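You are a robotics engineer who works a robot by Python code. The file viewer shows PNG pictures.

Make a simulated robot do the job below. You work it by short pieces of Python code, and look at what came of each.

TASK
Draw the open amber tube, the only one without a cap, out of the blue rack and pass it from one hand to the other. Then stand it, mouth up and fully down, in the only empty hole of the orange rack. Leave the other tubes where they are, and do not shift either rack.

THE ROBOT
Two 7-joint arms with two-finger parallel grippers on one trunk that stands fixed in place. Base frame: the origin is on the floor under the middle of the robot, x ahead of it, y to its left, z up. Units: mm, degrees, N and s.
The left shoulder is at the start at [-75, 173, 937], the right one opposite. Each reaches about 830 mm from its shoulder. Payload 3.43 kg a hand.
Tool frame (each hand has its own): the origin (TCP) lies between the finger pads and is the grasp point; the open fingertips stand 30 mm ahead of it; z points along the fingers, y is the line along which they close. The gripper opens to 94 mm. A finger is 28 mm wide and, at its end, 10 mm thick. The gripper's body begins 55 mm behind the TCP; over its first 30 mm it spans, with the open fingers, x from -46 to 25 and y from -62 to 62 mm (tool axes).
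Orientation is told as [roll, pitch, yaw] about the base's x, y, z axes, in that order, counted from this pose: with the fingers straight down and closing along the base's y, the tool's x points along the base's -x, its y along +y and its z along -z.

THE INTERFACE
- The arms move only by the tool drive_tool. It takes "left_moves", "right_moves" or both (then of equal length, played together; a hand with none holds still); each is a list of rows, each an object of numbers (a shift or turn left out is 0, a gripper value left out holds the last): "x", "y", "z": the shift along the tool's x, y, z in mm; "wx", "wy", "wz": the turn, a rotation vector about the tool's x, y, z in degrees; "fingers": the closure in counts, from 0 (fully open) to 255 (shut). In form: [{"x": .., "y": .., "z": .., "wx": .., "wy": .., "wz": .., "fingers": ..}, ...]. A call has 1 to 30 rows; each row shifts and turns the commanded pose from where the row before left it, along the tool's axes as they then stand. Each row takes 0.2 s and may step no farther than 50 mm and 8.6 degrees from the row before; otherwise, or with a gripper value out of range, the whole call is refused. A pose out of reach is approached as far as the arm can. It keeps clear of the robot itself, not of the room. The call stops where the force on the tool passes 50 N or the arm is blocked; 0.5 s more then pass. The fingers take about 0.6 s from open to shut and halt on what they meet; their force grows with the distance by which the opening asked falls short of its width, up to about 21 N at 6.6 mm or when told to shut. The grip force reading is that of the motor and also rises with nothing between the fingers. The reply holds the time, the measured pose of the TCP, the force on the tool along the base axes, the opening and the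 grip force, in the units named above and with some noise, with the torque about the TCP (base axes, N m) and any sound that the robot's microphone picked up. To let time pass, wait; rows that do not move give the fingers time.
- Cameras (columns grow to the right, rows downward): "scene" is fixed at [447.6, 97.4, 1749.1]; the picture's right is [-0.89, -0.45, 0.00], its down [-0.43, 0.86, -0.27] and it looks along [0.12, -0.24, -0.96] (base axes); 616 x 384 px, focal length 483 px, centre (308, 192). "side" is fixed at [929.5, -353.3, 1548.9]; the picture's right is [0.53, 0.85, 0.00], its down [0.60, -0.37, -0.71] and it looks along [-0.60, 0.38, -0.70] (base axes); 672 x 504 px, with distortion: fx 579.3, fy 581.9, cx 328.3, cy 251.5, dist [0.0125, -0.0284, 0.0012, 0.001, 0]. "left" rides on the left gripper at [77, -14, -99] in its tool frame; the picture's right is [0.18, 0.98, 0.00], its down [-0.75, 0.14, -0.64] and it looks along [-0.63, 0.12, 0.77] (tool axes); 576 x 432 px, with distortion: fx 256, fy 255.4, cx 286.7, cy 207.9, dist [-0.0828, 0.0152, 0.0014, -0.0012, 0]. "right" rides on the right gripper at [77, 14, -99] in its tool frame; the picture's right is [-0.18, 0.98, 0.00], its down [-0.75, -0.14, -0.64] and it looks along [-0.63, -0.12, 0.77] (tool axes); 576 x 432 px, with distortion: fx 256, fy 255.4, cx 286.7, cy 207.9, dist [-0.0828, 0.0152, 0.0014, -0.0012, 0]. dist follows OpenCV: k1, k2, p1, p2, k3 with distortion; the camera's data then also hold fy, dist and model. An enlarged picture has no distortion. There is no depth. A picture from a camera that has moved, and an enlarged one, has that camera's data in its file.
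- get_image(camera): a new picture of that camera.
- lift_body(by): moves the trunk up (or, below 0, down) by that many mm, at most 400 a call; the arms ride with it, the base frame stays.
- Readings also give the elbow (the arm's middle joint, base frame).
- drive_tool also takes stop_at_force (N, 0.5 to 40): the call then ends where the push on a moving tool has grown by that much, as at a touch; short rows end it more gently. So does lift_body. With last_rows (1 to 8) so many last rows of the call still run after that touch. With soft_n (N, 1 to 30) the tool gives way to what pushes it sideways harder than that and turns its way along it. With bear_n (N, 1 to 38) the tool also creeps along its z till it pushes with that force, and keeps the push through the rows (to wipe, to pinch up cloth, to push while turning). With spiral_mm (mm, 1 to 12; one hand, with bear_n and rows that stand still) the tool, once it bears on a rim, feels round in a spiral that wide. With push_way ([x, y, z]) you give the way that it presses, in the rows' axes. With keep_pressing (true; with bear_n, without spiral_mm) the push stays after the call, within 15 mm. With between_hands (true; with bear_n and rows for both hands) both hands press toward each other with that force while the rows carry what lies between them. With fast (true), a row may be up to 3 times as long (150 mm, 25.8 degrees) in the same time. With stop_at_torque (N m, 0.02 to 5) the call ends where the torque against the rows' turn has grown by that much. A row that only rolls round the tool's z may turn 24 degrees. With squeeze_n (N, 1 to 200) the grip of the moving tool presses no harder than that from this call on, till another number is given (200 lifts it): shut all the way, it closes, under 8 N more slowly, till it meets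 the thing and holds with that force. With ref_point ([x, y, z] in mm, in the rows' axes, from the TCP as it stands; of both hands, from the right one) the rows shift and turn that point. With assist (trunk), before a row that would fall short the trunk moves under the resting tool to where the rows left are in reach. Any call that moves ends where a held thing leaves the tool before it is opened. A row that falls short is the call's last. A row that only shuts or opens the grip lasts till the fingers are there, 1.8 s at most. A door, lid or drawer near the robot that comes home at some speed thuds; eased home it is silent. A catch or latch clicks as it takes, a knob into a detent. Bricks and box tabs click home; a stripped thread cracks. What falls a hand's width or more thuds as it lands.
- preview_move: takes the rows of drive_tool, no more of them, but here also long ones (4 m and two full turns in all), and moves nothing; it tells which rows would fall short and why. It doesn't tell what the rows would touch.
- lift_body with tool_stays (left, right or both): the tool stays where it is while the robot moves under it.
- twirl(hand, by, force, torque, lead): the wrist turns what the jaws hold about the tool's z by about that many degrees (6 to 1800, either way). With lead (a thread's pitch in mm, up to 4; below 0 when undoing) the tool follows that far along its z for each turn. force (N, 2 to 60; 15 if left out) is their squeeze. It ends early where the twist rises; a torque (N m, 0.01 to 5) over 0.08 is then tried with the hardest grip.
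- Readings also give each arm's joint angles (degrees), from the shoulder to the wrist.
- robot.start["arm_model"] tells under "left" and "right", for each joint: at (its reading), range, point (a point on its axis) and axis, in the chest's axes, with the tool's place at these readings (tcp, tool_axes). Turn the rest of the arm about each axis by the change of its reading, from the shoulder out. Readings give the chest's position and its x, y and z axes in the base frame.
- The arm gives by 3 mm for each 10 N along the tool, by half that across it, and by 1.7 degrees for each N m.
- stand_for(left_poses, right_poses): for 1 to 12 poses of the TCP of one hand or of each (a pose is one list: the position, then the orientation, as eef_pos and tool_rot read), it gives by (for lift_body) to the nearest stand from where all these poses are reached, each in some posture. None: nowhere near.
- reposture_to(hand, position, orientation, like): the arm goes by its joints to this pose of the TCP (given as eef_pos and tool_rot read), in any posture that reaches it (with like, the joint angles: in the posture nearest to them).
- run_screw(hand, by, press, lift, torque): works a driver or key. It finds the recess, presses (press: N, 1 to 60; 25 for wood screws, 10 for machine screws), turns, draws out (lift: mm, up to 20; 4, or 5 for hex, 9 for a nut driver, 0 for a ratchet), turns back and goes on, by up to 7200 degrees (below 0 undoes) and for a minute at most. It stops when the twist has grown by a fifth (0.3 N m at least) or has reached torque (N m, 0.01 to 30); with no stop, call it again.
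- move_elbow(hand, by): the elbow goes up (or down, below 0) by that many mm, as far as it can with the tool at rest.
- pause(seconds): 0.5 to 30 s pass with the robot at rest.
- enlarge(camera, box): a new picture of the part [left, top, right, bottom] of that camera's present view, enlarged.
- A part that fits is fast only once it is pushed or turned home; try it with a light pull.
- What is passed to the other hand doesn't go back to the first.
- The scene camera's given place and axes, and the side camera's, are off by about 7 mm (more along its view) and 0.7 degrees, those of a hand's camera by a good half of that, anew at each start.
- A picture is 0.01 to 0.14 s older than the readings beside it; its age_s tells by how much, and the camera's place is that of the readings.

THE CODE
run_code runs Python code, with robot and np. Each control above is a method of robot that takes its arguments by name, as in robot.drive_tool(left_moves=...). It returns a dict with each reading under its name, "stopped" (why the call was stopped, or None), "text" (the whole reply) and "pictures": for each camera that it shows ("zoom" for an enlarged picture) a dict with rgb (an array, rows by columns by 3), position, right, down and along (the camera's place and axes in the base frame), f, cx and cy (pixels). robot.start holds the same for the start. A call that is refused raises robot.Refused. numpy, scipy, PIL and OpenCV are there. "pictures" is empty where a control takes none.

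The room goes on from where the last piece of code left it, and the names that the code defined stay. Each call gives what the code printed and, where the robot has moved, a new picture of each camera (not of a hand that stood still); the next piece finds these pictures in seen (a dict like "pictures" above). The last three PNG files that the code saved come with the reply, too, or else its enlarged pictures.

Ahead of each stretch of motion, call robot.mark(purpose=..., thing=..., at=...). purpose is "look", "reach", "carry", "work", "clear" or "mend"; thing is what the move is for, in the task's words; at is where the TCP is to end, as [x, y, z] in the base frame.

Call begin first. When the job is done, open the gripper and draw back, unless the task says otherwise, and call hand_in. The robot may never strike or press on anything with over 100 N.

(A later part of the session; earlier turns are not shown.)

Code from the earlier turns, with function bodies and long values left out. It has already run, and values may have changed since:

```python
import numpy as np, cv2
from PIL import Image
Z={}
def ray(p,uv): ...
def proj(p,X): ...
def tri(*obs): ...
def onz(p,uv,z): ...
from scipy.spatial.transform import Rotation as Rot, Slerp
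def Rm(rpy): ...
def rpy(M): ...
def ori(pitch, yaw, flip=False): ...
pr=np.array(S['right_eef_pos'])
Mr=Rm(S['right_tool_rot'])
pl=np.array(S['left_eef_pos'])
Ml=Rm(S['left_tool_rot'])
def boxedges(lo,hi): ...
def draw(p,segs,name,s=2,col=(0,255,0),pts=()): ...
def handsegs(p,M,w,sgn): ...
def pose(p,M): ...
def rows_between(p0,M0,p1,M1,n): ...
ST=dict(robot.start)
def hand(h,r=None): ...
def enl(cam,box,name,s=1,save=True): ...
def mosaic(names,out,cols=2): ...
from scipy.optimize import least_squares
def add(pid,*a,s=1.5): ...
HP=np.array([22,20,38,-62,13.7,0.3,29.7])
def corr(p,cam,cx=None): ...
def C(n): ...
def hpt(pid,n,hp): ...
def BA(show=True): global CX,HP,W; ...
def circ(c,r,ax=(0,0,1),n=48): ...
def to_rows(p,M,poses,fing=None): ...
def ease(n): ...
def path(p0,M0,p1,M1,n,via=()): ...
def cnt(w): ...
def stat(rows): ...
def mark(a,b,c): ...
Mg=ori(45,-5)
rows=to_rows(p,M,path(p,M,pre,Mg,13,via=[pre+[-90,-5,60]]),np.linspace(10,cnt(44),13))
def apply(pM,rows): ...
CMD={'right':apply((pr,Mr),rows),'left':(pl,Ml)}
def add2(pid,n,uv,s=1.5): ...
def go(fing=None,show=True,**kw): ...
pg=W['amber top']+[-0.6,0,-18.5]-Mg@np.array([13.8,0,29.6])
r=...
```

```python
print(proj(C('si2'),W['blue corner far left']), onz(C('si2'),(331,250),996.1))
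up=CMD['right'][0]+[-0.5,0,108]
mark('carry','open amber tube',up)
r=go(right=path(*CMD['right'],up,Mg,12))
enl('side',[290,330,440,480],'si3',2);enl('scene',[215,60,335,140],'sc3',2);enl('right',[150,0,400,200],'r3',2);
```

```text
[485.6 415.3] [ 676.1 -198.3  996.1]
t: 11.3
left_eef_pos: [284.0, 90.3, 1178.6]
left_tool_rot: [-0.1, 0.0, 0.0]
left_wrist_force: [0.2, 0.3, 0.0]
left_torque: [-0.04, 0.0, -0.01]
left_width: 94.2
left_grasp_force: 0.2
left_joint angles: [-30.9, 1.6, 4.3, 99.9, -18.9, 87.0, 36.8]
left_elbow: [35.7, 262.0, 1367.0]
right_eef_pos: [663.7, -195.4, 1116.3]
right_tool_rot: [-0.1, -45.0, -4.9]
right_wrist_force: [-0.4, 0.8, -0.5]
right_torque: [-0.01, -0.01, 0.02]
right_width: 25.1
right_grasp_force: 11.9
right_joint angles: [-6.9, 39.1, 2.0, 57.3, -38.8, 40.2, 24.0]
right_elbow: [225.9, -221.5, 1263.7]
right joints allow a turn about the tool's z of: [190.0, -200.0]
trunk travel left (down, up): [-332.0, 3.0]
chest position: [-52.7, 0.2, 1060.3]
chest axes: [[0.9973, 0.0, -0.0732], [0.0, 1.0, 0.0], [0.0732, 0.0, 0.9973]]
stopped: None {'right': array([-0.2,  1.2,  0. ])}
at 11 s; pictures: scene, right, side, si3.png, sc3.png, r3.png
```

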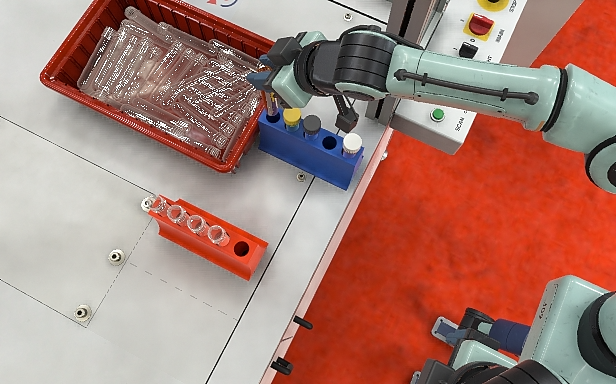

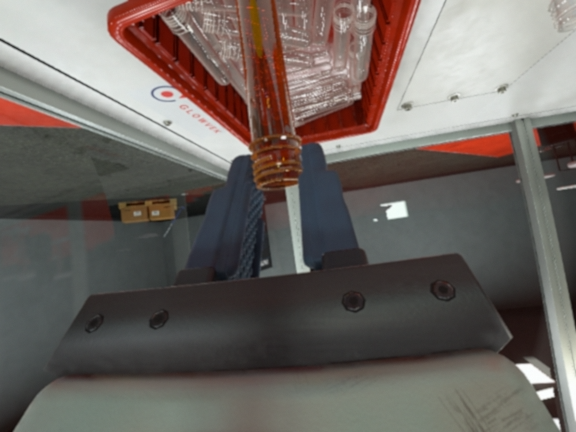

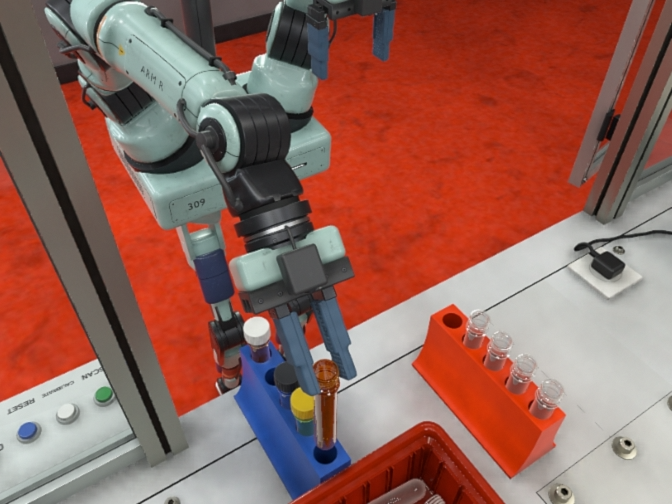

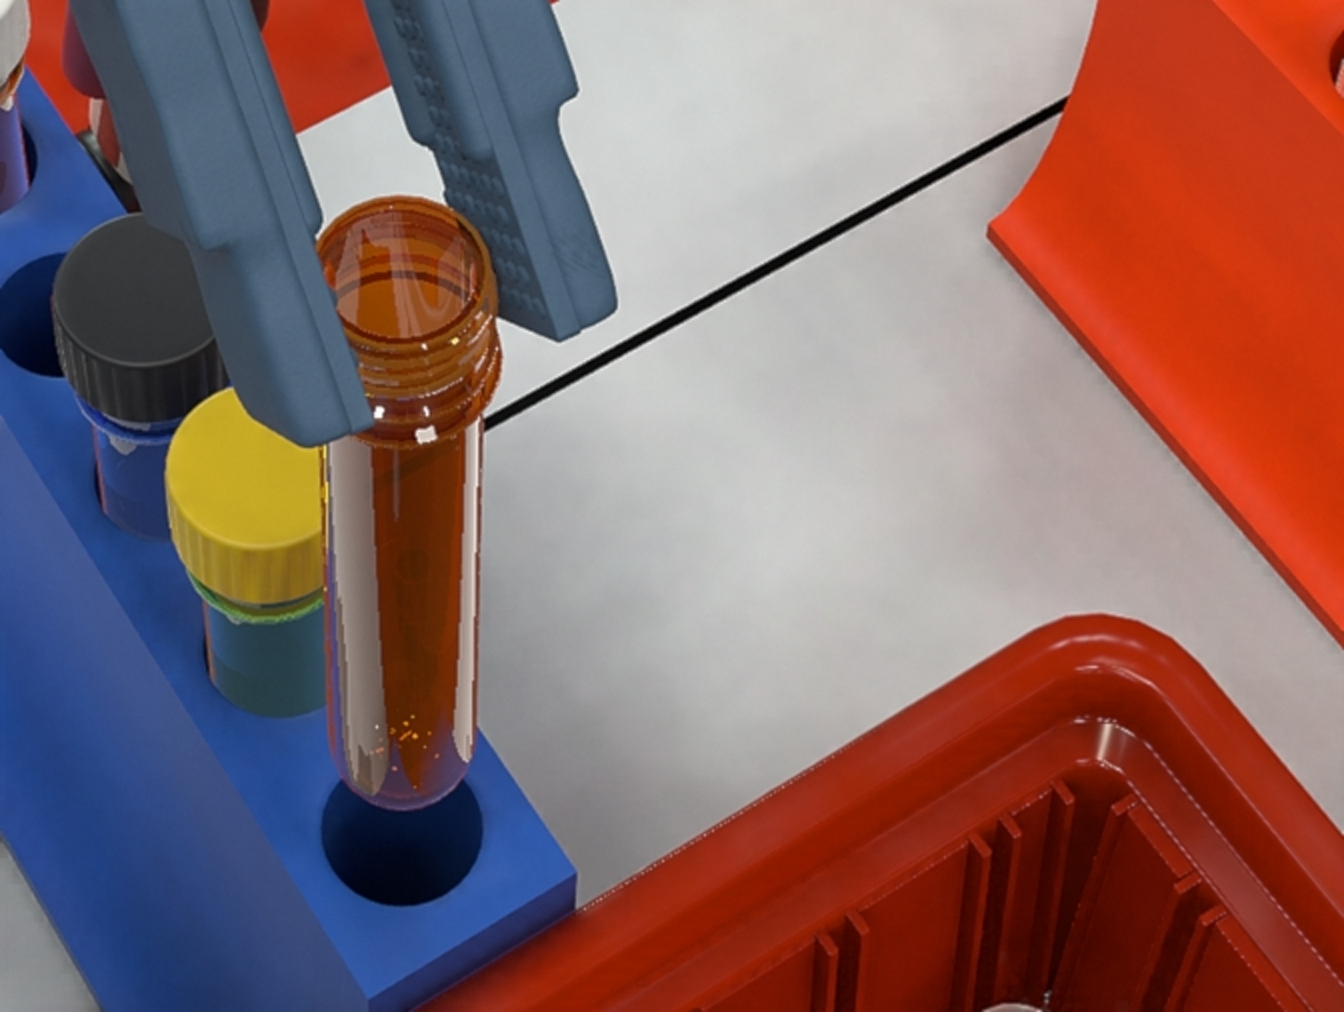

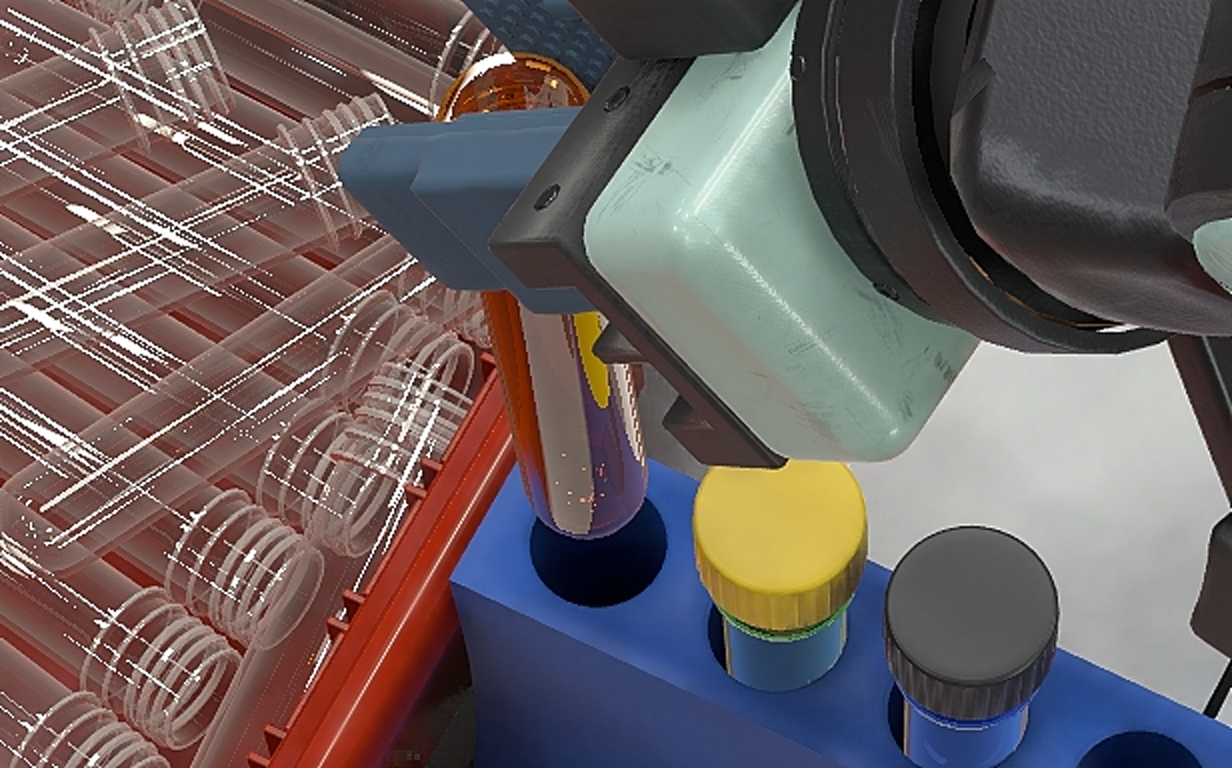

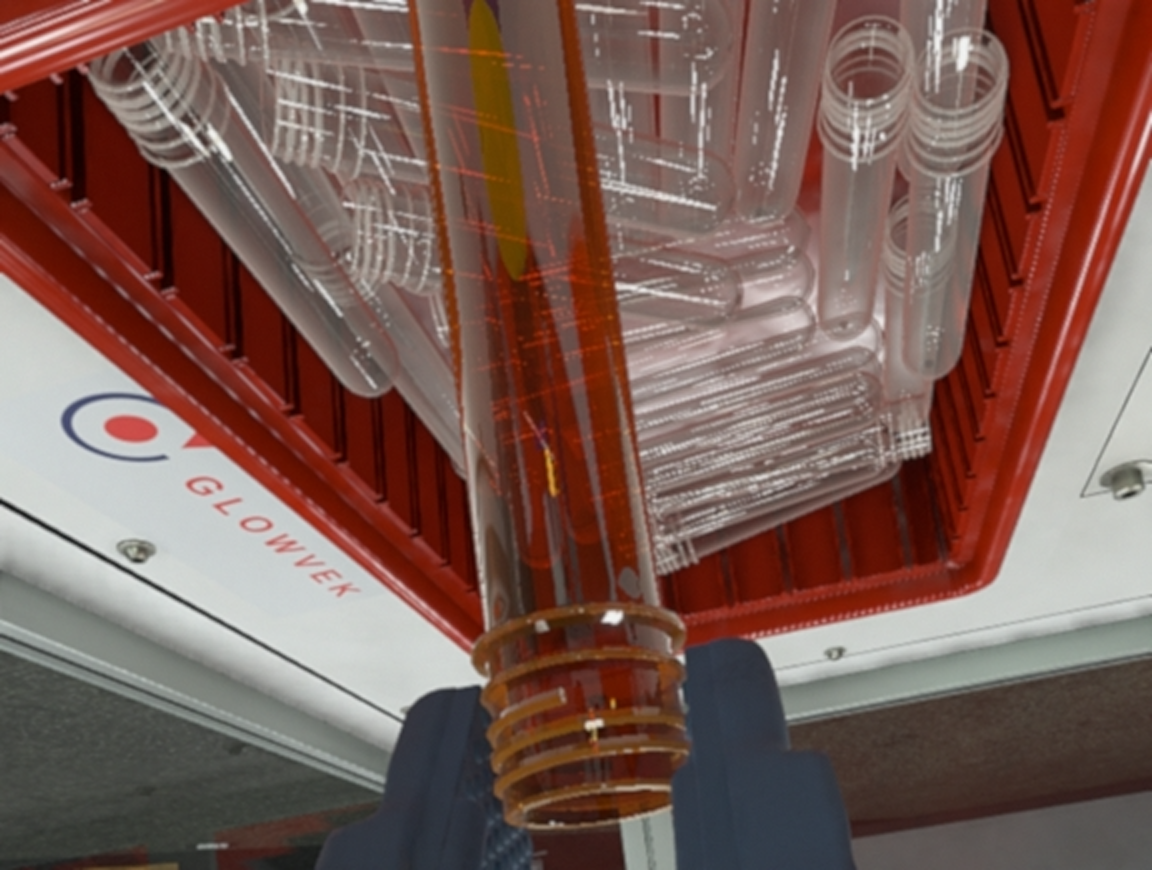

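```python
h2=lambda *a:(a[0]/2,a[1]/2)
bot,e=tri((C('si3'),h2(403,741)),(C('sc3'),h2(587,477)));print('bottom sphere',bot,e)
top,e=tri((C('si3'),h2(401,272)),(C('r3'),h2(590,806)));print('top',top,e, 'len',np.linalg.norm(top-bot)+11.5)
print('rack corner',proj(C('si3'),W['blue corner far left'])*2,(576,868),proj(C('sc3'),W['blue corner far left'])*2,(450,577))
p,M=hand('right');topR=M.T@(top-p);botR=M.T@(bot-p);print(topR,botR)
AM=robot.start['arm_model']
def fk(h,q,allp=False):
    m=AM[h];Rc=np.eye(3);t=np.zeros(3);pts=[]
    for i in range(7):
        a=np.array(m['axis'][i]);c=np.array(m['point'][i]);pts.append(Rc@c+t)
        Q=Rot.from_rotvec(a/np.linalg.norm(a)*(q[i]-m['at'][i]),degrees=True).as_matrix()
        t=t+Rc@(c-Q@c);Rc=Rc@Q
    A=np.array(ST['chest axes']).T;o=np.array(ST['chest position'])
    res=(o+A@(Rc@np.array(m['tcp'])+t),A@Rc@np.array(m['tool_axes']).T)
    return res+([o+A@x for x in pts],) if allp else res
print(fk('right',ST['right_joint angles'])[0],rpy(fk('right',ST['right_joint angles'])[1]),fk('left',ST['left_joint angles'])[0])
def track(h,poses,q=None):
    q=np.array(ST[h+'_joint angles'] if q is None else q,float);out=[];rg=np.array(AM[h]['range'])
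    for P,N in poses:
        q0=q.copy()
        def f(x):
            a,B=fk(h,x);return np.r_[a-P,3*Rot.from_matrix(B@N.T).as_rotvec(degrees=True),0.03*(x-q0)]
        q=least_squares(f,np.clip(q0,rg[:,0]+.01,rg[:,1]-.01),bounds=(rg[:,0],rg[:,1])).x;out.append(q)
    return out
Htop=np.array([600,-65,1104.])
MhR=ori(45,28);phR=Htop-MhR@topR
MhL=ori(6,-40)
phL=Htop+[0,0,-38]-MhL@np.array([0,0,17.5]);preL=phL-MhL[:,2]*45+[0,0,-3]
n=18
pR=path(*CMD['right'],phR,MhR,n,via=[CMD['right'][0]+[0,70,8]])
pL=path(*CMD['left'],preL,MhL,n,via=[preL+[-90,70,20]])
print(stat(to_rows(*CMD['right'],pR)),stat(to_rows(*CMD['left'],pL)))
print(robot.preview_move(right_moves=to_rows(*CMD['right'],pR),left_moves=to_rows(*CMD['left'],pL))['text'])
Mi=ori(6,-18);pi_=W['or hole']+[0,0,18]-Mi@np.array([0,0,17.5])
more=path(preL,MhL,phL,MhL,2)+path(phL,MhL,pi_+[0,0,100],Mi,4)+path(pi_+[0,0,100],Mi,pi_,Mi,4)
print(robot.preview_move(left_moves=to_rows(*CMD['left'],pL+more))['text'])
for q in track('left',pL+more)[1::2]: print(q,fk('left',q,True)[2][3],fk('left',q,True)[2][5])
q=track('right',pR)[-1];print(q,fk('right',q,True)[2][3],fk('right',q,True)[2][5])
```

```text
bottom sphere [ 675.  -197.7  975.9] [0.2, 0.2]
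top [ 674.  -197.2 1103.3] [0.9, 0.9] len 138.9402103471948
rack corner [576.3 871.7] (576, 868) [450.  579.4] (450, 577)
[ 1.8 -0.9 16.5] [ 91.2  -1.1 107.4]
[ 663.2 -196.4 1114.8] [ -0.2 -44.9  -4.9] [ 282.6   90.1 1178. ]
(np.float64(11.475370672890621), np.float64(2.1710526315789562)) (np.float64(25.091582439932846), np.float64(6.011979374935507))
every row is in reach
every row is in reach
[-30.3   1.9   3.8 101.  -20.2  80.9  34.7] [  38.6  259.8 1364.7] [ 286.7   92.1 1373.9]
[-28.8   2.9   2.7 104.4 -23.2  65.5  30.7] [  44.1  258.7 1363.9] [ 294.6   95.  1347. ]
[-27.    4.4   1.5 108.4 -26.1  48.3  27.1] [  52.7  256.5 1362.5] [ 303.    99.1 1313.8]
[-24.8   6.9   0.2 111.9 -29.3  30.3  24.3] [  66.8  252.5 1359.7] [ 312.9  103.4 1276. ]
[-23.4  11.   -2.2 114.4 -34.3  11.7  23.3] [  88.   245.  1354.5] [ 325.6  107.2 1234.6]
[-26.2  16.9  -9.7 115.  -35.9  -7.5  19.7] [ 115.2  228.2 1346.6] [ 342.1  109.7 1190.8]
[-23.7  24.2 -10.9 113.2 -36.8 -25.3  15.2] [ 150.2  213.4 1329.6] [ 363.1  109.9 1146. ]
[-20.6  31.7 -10.5 109.2 -38.9 -39.8  12. ] [ 184.7  201.2 1306. ] [ 386.6  107.5 1105.3]
[-19.5  34.6 -10.1 107.2 -39.9 -44.5  11. ] [ 197.   196.9 1295.5] [ 396.1  105.9 1090.9]
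[-20.5  40.8  -9.   97.  -39.4 -40.2  13.1] [ 217.8  176.2 1275.7] [ 430.4   77.2 1089.2]
[-23.4  37.7 -14.7 103.2 -23.5 -42.9   3.8] [ 204.4  177.7 1289.7] [ 410.4   95.7 1088.2]
[-25.8  36.2 -19.3 106.7 -10.6 -45.2  -2.6] [ 196.2  176.9 1297.4] [ 398.6  109.  1087.2]
[-23.1  42.9 -18.9 106.8 -11.1 -52.5  -2. ] [ 222.6  166.7 1270.2] [ 398.6  109.  1034.6]
[-20.6  49.6 -18.6 105.5 -11.3 -58.2  -1.6] [ 245.4  158.2 1240. ] [398.6 109.  987.2]
[  0.3  30.5  21.8  77.8 -29.6  33.3  -3.3] [ 187.  -251.5 1292.8] [ 462.3 -137.1 1262. ]
at 11 s; pictures: scene, side
```

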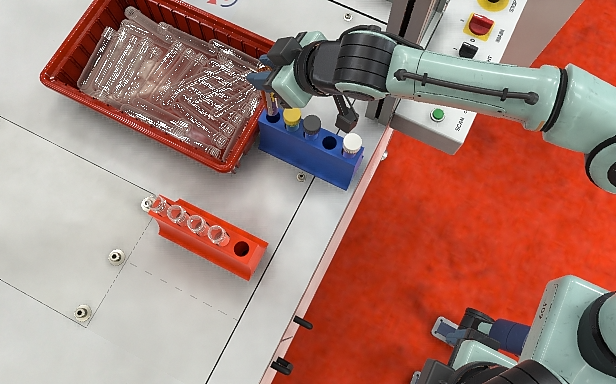

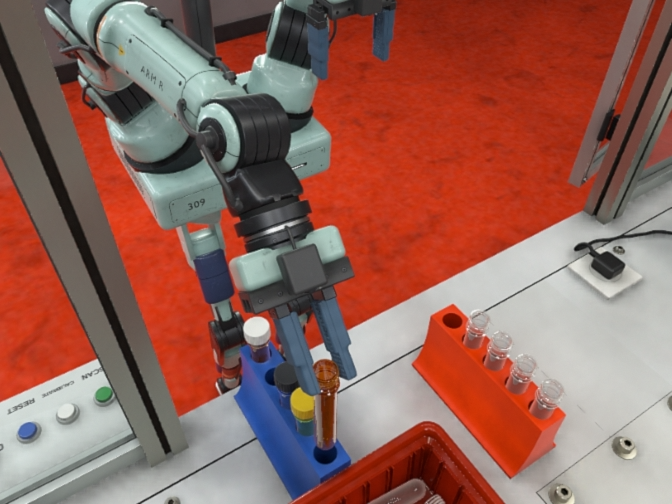

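```python
Htop=np.array([600,-65,1107.])
MhR=ori(45,28);phR=Htop-MhR@topR
MhL=ori(4,-40)
phL=Htop+[0,0,-37.5]-MhL@np.array([0,0,17.5]);preL=phL-MhL[:,2]*42+[0,0,-4]
n=17
pR=path(*CMD['right'],phR,MhR,n,via=[CMD['right'][0]+[0,75,8]])
pL=path(*CMD['left'],preL,MhL,n,via=[preL+[-90,70,15]])
pv=robot.preview_move(right_moves=to_rows(*CMD['right'],pR),left_moves=to_rows(*CMD['left'],pL))['text'];print(pv,stat(to_rows(*CMD['left'],pL)))
if pv=='every row is in reach':
    mark('carry','open amber tube',phR)
    r=go(left=pL,right=pR,fing={'left':np.linspace(8,cnt(42),n)})
    enl('side',[290,235,440,400],'si4',2);enl('scene',[220,115,330,215],'sc4',2);enl('left',[170,0,430,260],'l4',2);
```

```text
every row is in reach (np.float64(27.191068769050858), np.float64(6.559342501496967))
t: 15.2
left_eef_pos: [554.9, -25.6, 1069.2]
left_tool_rot: [2.0, -86.2, -42.1]
left_wrist_force: [0.4, 0.5, 0.9]
left_torque: [0.0, 0.0, 0.0]
left_width: 41.8
left_grasp_force: 0.2
left_joint angles: [-30.5, 38.1, -25.1, 107.0, -38.7, -52.5, 17.6]
left_elbow: [197.1, 158.3, 1296.3]
right_eef_pos: [589.9, -69.1, 1117.7]
right_tool_rot: [-0.2, -45.1, 28.1]
right_wrist_force: [0.8, 0.0, 0.4]
right_torque: [-0.02, 0.01, 0.0]
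right_width: 4.6
right_grasp_force: 0.1
right_joint angles: [1.3, 30.4, 23.4, 78.3, -31.2, 33.3, -2.1]
right_elbow: [188.2, -256.1, 1293.6]
left joints allow a turn about the tool's z of: [280.0, -340.0]
right joints allow a turn about the tool's z of: [230.0, -190.0]
trunk travel left (down, up): [-332.0, 3.0]
chest position: [-52.6, 0.3, 1060.4]
chest axes: [[0.9973, 0.0, -0.073], [0.0, 1.0, -0.0001], [0.073, 0.0001, 0.9973]]
heard: thud
stopped in row 17 (right hand): the held thing left the tool; the commanded pose is now the measured one
stopped: stopped in row 17 (right hand): the held thing left the tool; the commanded pose is now the measured one {'left': array([0., 0., 0.]), 'right': array([0., 0., 0.])}
at 16 s; pictures: scene, right, left, side, si4.png, sc4.png, l4.png
```

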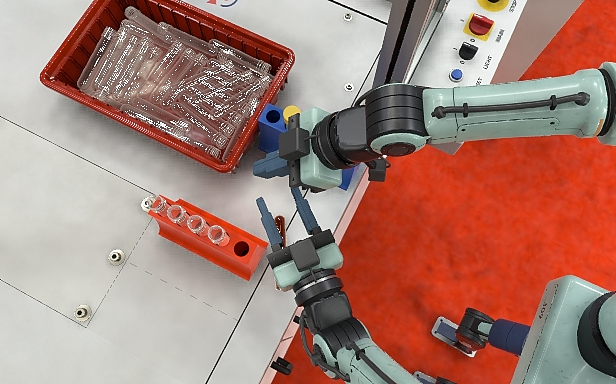

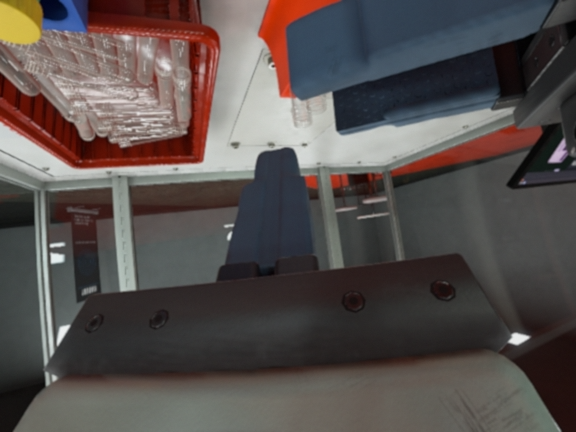

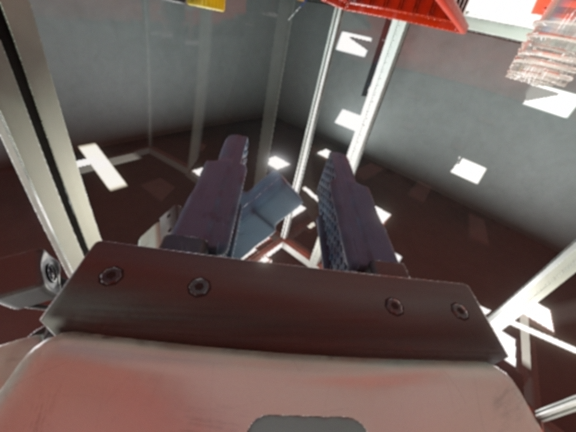

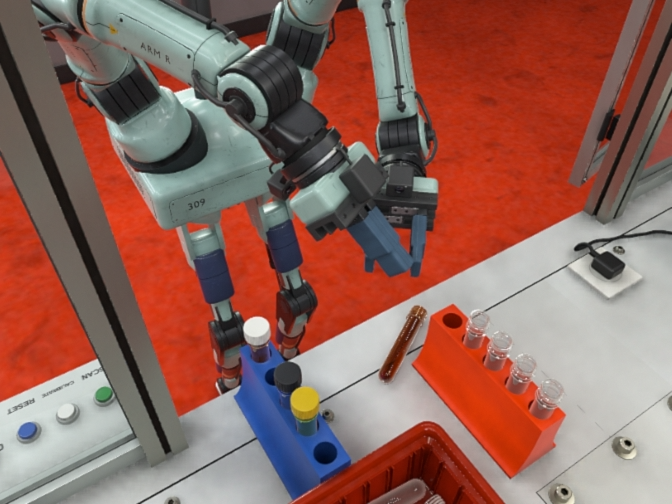

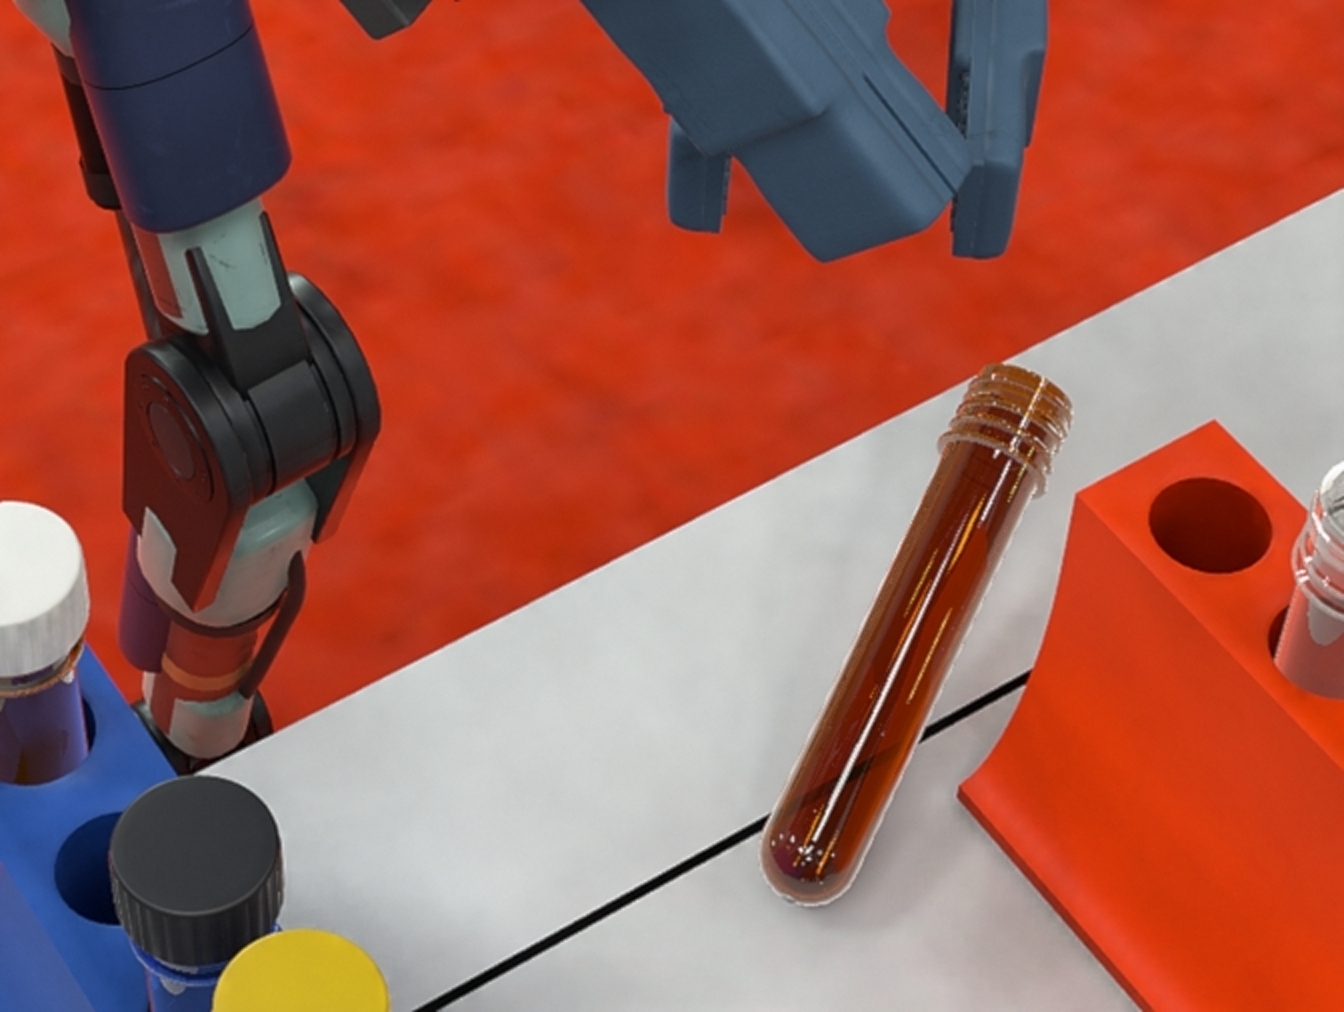

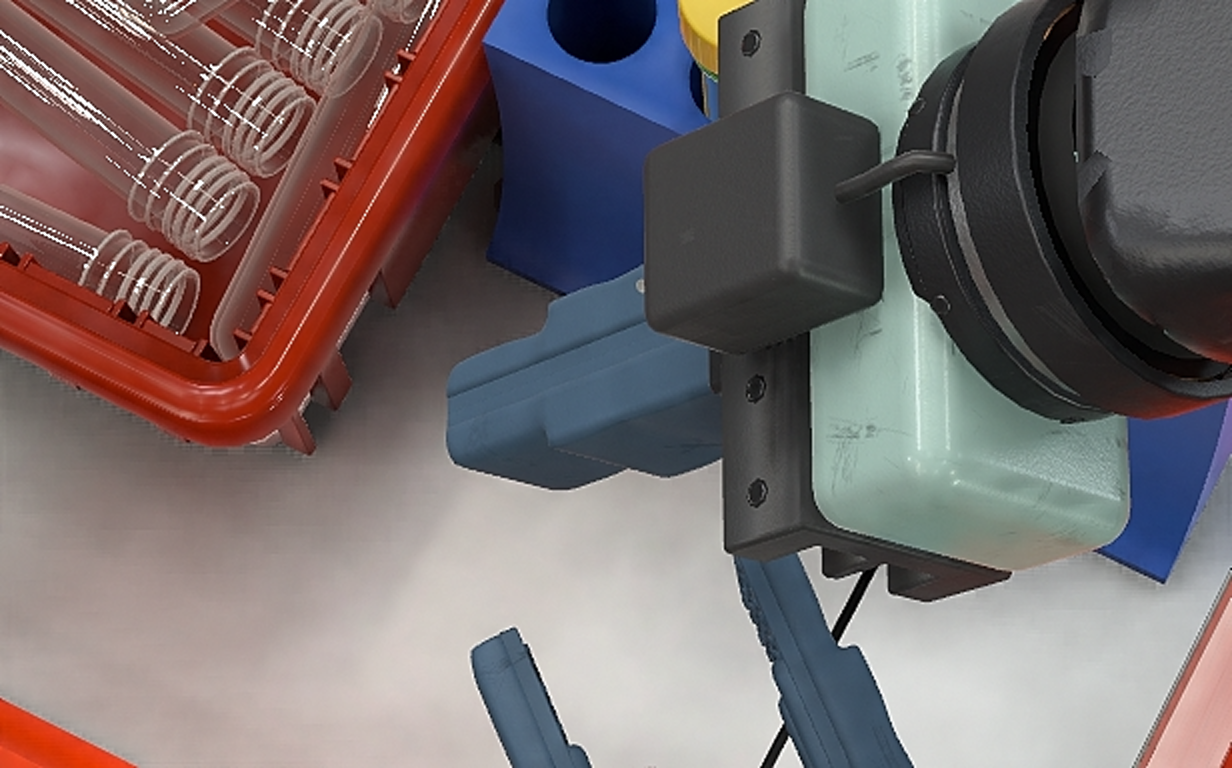

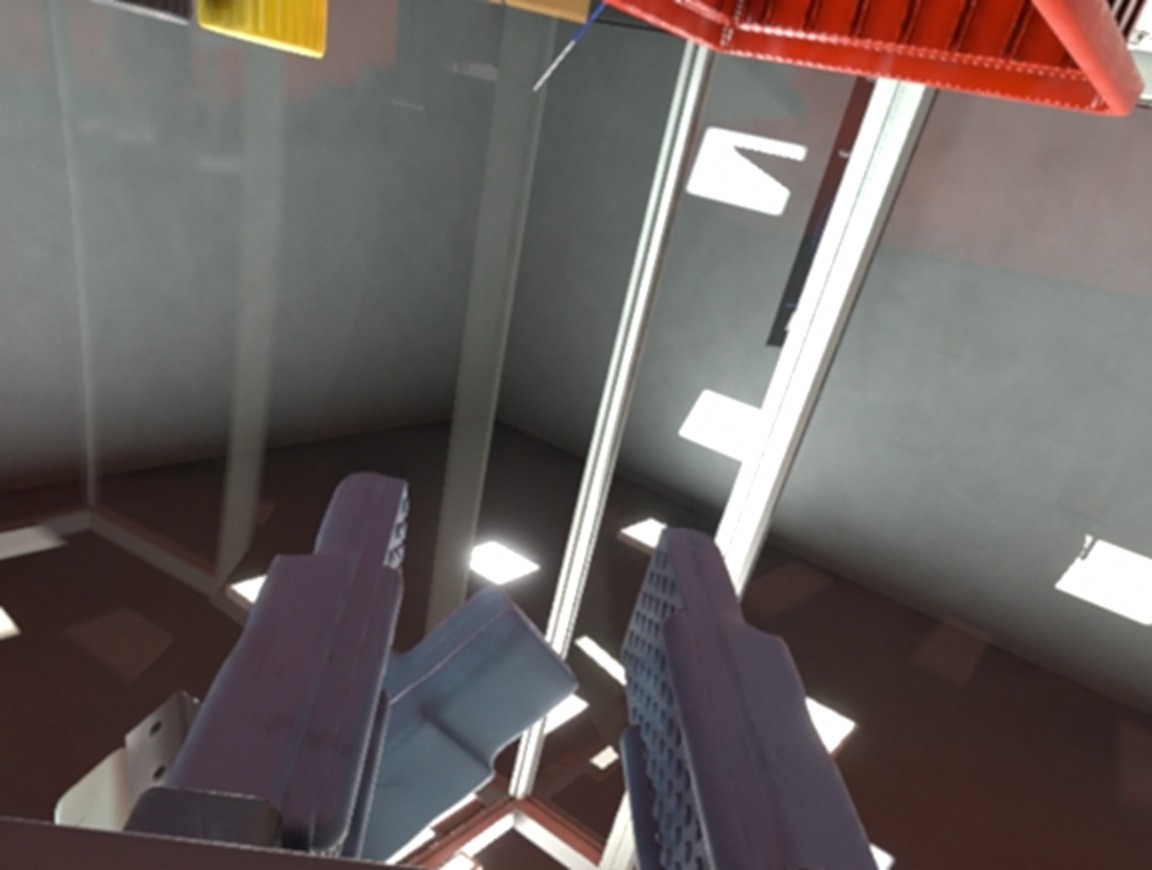

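```python
a=robot.get_image(camera='side');b=robot.get_image(camera='scene')
print(a['text'])
Image.fromarray(a['pictures']['side']['rgb']).save('a.png');Image.fromarray(b['pictures']['scene']['rgb']).save('b.png')
enl('side',[300,250,520,415],'si5',2);
```

```text
taken
at 16 s; pictures: a.png, b.png, si5.png
```

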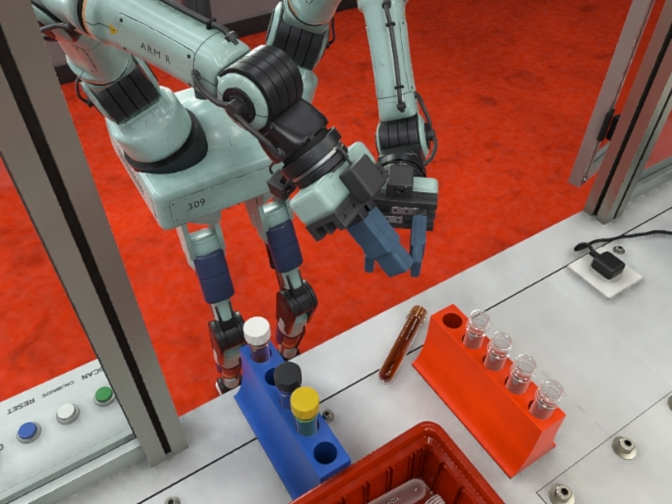

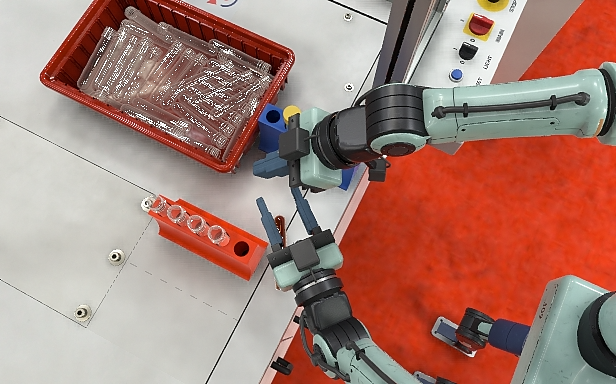

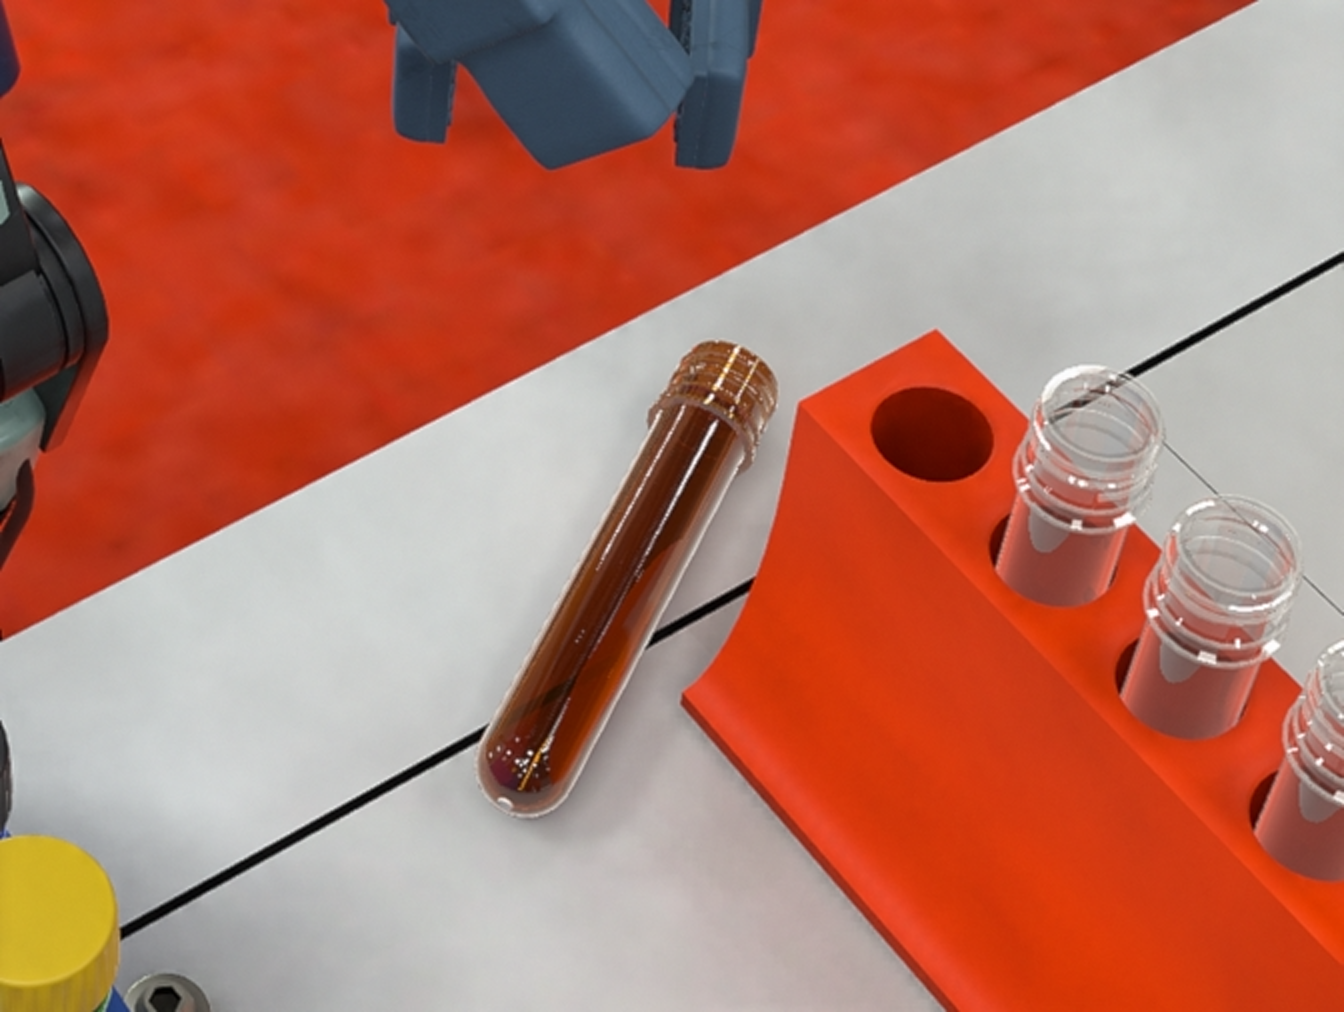

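```python
enl('side',[350,295,460,390],'si6',save=False);enl('scene',[225,205,345,300],'sc6',save=False)
b=onz(C('si5'),h2(528,768),860.3);t=onz(C('si5'),h2(732,372),862.5);print(b,t,np.linalg.norm(t-b))
for uv in((0,640),(1255,0)): print('edge',onz(C('si5'),h2(*uv),848.5))
print('rack corner',proj(C('si5'),W['or top near right'])*2,proj(C('si5'),W['or base near right'])*2,proj(C('si5'),W['or hole'])*2)
def tubesegs(t,b,cam):
    ax=(t-b)/np.linalg.norm(t-b);v=b-cam['position'];v/=np.linalg.norm(v);s=np.cross(ax,v);s/=np.linalg.norm(s)
    return circ(t,12.2,ax)+circ(t-22*ax,14,ax)+circ(b,11.7,v)+[(b+k*11.7*s,t-22*ax+k*11.7*s) for k in(1,-1)]
draw(C('si6'),tubesegs(t,b,C('si6')),'o1.png');draw(C('sc6'),tubesegs(t,b,C('sc6')),'o2.png')
```

```text
[588.9 -44.7 860.3] [523.8  65.8 862.5] 128.23567760332995
edge [ 487.3 -124.8  848.5]
edge [487.9 283.1 848.5]
rack corner [798.2 402.3] [680.9 698.2] [930.7 433.6]
at 16 s; pictures: o1.png, o2.png
```

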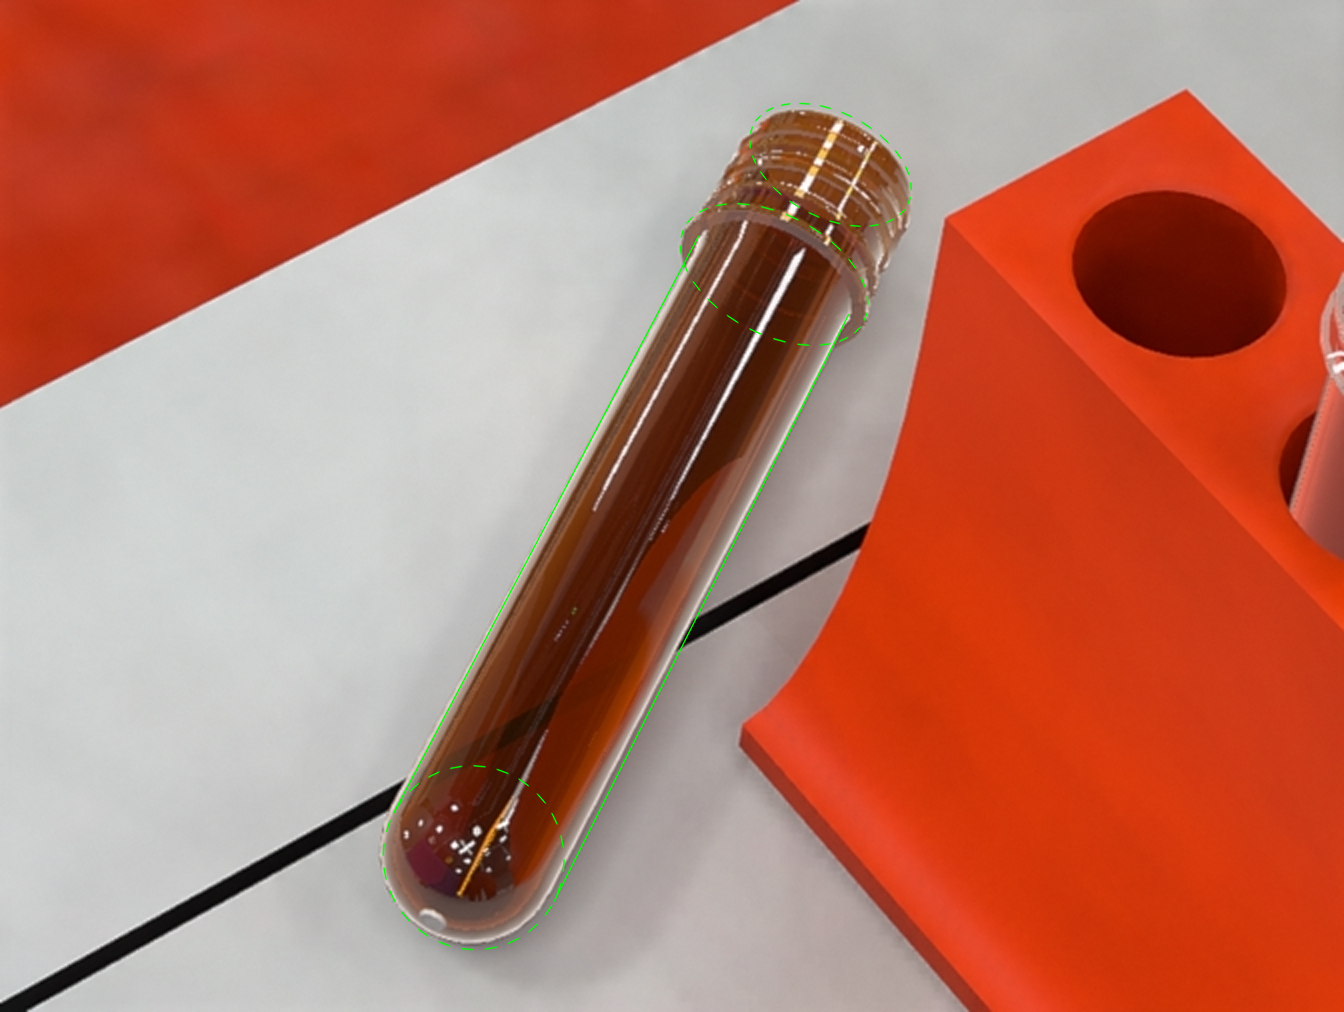

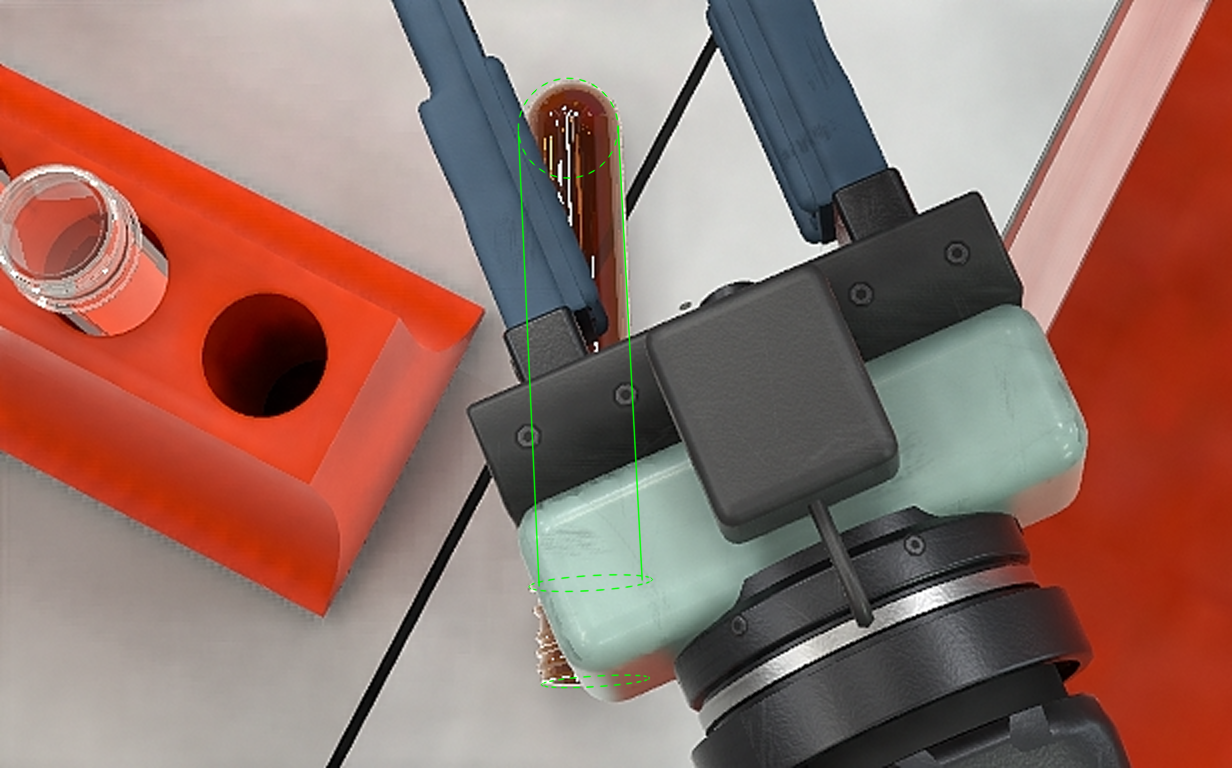

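```python
def warp(n,ref):
    a,c=Z[n],Z[ref];s=c['f']/a['f']
    return cv2.warpAffine(a['rgb'],np.array([[s,0,c['cx']-s*a['cx']],[0,s,c['cy']-s*a['cy']]]),c['rgb'].shape[1::-1],flags=cv2.INTER_CUBIC)
Image.fromarray(np.hstack([Z['r2']['rgb'],warp('r3','r2')])).save('o1.png')
for i,uv in [(0,(957,253)),(1,(861,294)),(2,(625,395)),(3,(528,436))]: add2(('s','left',-1,i),'sc6',uv,1.5)
for i,uv in [(0,(750,43)),(2,(755,387)),(3,(757,492))]: add2(('s','right',-1,i),'sc4',uv,1.5)
add2('or hole','sc6',(265,355));add2('or hole','si6',(1179,273.5));add2('or top near right','si6',(945,218));add2('or top near left','si6',(1186,89))
add2('or base near right','sc6',(485,312));add2('or base near right','si6',(742,726))
BA(False)
print({k:W[k] for k in('or hole','tj','or base near right','or top near right')})
b,e=tri((C('si6'),h2(473,854)),(C('sc6'),h2(569,129)));print(b,e)
t=onz(C('si6'),h2(831,170),b[2]+2.5);print(t,np.linalg.norm(t-b))
u=(t-b)/np.linalg.norm(t-b);hd=np.degrees(np.arctan2(u[1],u[0]));print(hd)
uh=np.array([u[0],u[1],0])/np.hypot(*u[:2])
for tilt in (0,2,3,4,5,6,8):
    Mp=Rot.from_rotvec(-uh*tilt,degrees=True).as_matrix()@ori(89,hd)
    pp=b+u*14-Mp[:,2]*20.5
    ps=path(*CMD['right'],pp+[0,0,110],Mp,14)+path(pp+[0,0,110],Mp,pp,Mp,4)
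    q=track('right',ps)
    print(tilt,pp,pp-205*Mp[:,2],robot.preview_move(right_moves=to_rows(*CMD['right'],ps))['text'][:200],q[13],q[-1])
```

```text
('s', 'left', -1, 0) sc6 pred-obs [-2.2  4. ]
('s', 'left', -1, 1) sc6 pred-obs [-2.2  3.9]
('s', 'left', -1, 2) sc6 pred-obs [-2.   3.3]
('s', 'left', -1, 3) sc6 pred-obs [-2.3  3.6]
('s', 'right', -1, 0) sc4 pred-obs [0.7 1.7]
('s', 'right', -1, 2) sc4 pred-obs [0.4 2.4]
('s', 'right', -1, 3) sc4 pred-obs [0.1 1.9]
or hole sc6 pred-obs [0.3 0.2]
or hole si6 pred-obs [-0.9 -0.3]
or top near right si6 pred-obs [0.3 0.1]
or top near left si6 pred-obs [-2.1 -0.2]
or base near right sc6 pred-obs [-0.8 -2.2]
or base near right si6 pred-obs [-0.7  4.7]
rms 0.5169892847294184
[[1.62, 4.37, -9.91, 0.01, -0.64, 0.07], [0.92, -3.65, -0.22, -0.38, 0.14, 0.25], [1.43, -0.91, 7.2, -0.14, 0.03, -0.34], [3.87, -0.69, 7.41, -0.02, -0.3, 0.21]]
[ 24.3  21.8  39.7 -64.4  13.9   1.1  30.3]
  big ('r0_fb', ('f', 'right', -1, 1), (135, 362), 5) [ 0.2 -2.1]
  big ('r1_a', ('f', 'right', 1, 1), (460.5, 319.0), 2.5) [-0.6  2.3]
{'or hole': array([610. ,  41.1, 945.4]), 'tj': array([813.5, 152. , 848.8]), 'or base near right': array([588.6,   1.4, 851.4]), 'or top near right': array([588.5,  21.4, 946.6])}
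[589.5 -44.4 859.8] [0.1, 0.1]
[525.7  65.1 862.3] 126.78023129630176
120.24299031509172
0 [582.7 -32.6 880.6] [ 584.5  -35.7 1085.5] right hand would fall short: row 11, 12, 13, 14, 15, 16, 17, 18 (row 11: the arm is stretched; short by 3.0 mm and 2.0 degrees; no clear posture reaches the last pose from here; with assist the robot  [ -15.1   73.    25.7   13.1  -44.3   95.8 -102.5] [ -10.4   79.7   24.8   19.4  -44.    85.6 -100.5]
2 [582.  -33.  880.6] [ 577.7  -39.7 1085.4] right hand would fall short: row 14, 16, 17, 18 (row 14: the arm is stretched; short by 4.0 mm and 3.0 degrees; no clear posture reaches the last pose from here; it does with the tool turned by [15.0, [ -14.7   73.    27.4   13.1  -45.3   95.3 -102.5] [ -7.2  74.3  26.9  32.  -45.8  79.2 -95.8]
3 [581.7 -33.1 880.5] [ 574.3  -41.6 1085.2] right hand would fall short: row 16, 17, 18 (row 16: the arm would meet the other arm; short by 25.0 mm and 0.0 degrees; no clear posture reaches the last pose from here; it does with the tool turned  [ -14.5   73.    28.3   13.1  -45.9   95.  -102.5] [ -6.1  72.7  27.7  35.8 -46.5  76.9 -94.4]
4 [581.4 -33.3 880.5] [ 570.9  -43.6 1085. ] right hand would fall short: row 16, 17, 18 (row 16: the arm would meet the other arm; short by 23.0 mm and 0.0 degrees; no clear posture reaches the last pose from here; it does with the tool turned  [-12.5  69.7  29.4  20.7 -46.   91.7 -99.7] [ -5.1  71.3  28.4  39.1 -47.2  74.9 -93.2]
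5 [581.1 -33.5 880.5] [ 567.5  -45.6 1084.7] right hand would fall short: row 16, 17, 18 (row 16: the arm would meet the other arm; short by 23.0 mm and 0.0 degrees; no clear posture reaches the last pose from here; it does with the tool turned  [-10.6  66.7  30.2  27.7 -45.9  88.3 -97.2] [ -4.2  70.1  28.8  42.  -47.6  72.9 -92.1]
6 [580.8 -33.7 880.5] [ 564.1  -47.6 1084.3] right hand would fall short: row 16, 17, 18 (row 16: the arm would meet the other arm; short by 26.0 mm and 0.0 degrees; no clear posture reaches the last pose from here; it does with the tool turned  [ -9.3  64.8  30.7  32.3 -45.9  85.7 -95.6] [ -3.4  69.   29.1  44.6 -47.9  70.9 -91.2]
8 [580.2 -34.  880.4] [ 557.4  -51.5 1083.3] right hand would fall short: row 16, 17, 18 (row 16: the arm would meet the other arm; short by 28.0 mm and 0.0 degrees; no clear posture reaches the last pose from here; it does with the tool turned  [ -7.1  61.8  31.7  39.3 -46.1  81.2 -93.3] [ -2.   67.   29.5  49.3 -48.6  67.3 -89.5]
at 16 s; pictures: scene, side, o1.png
```

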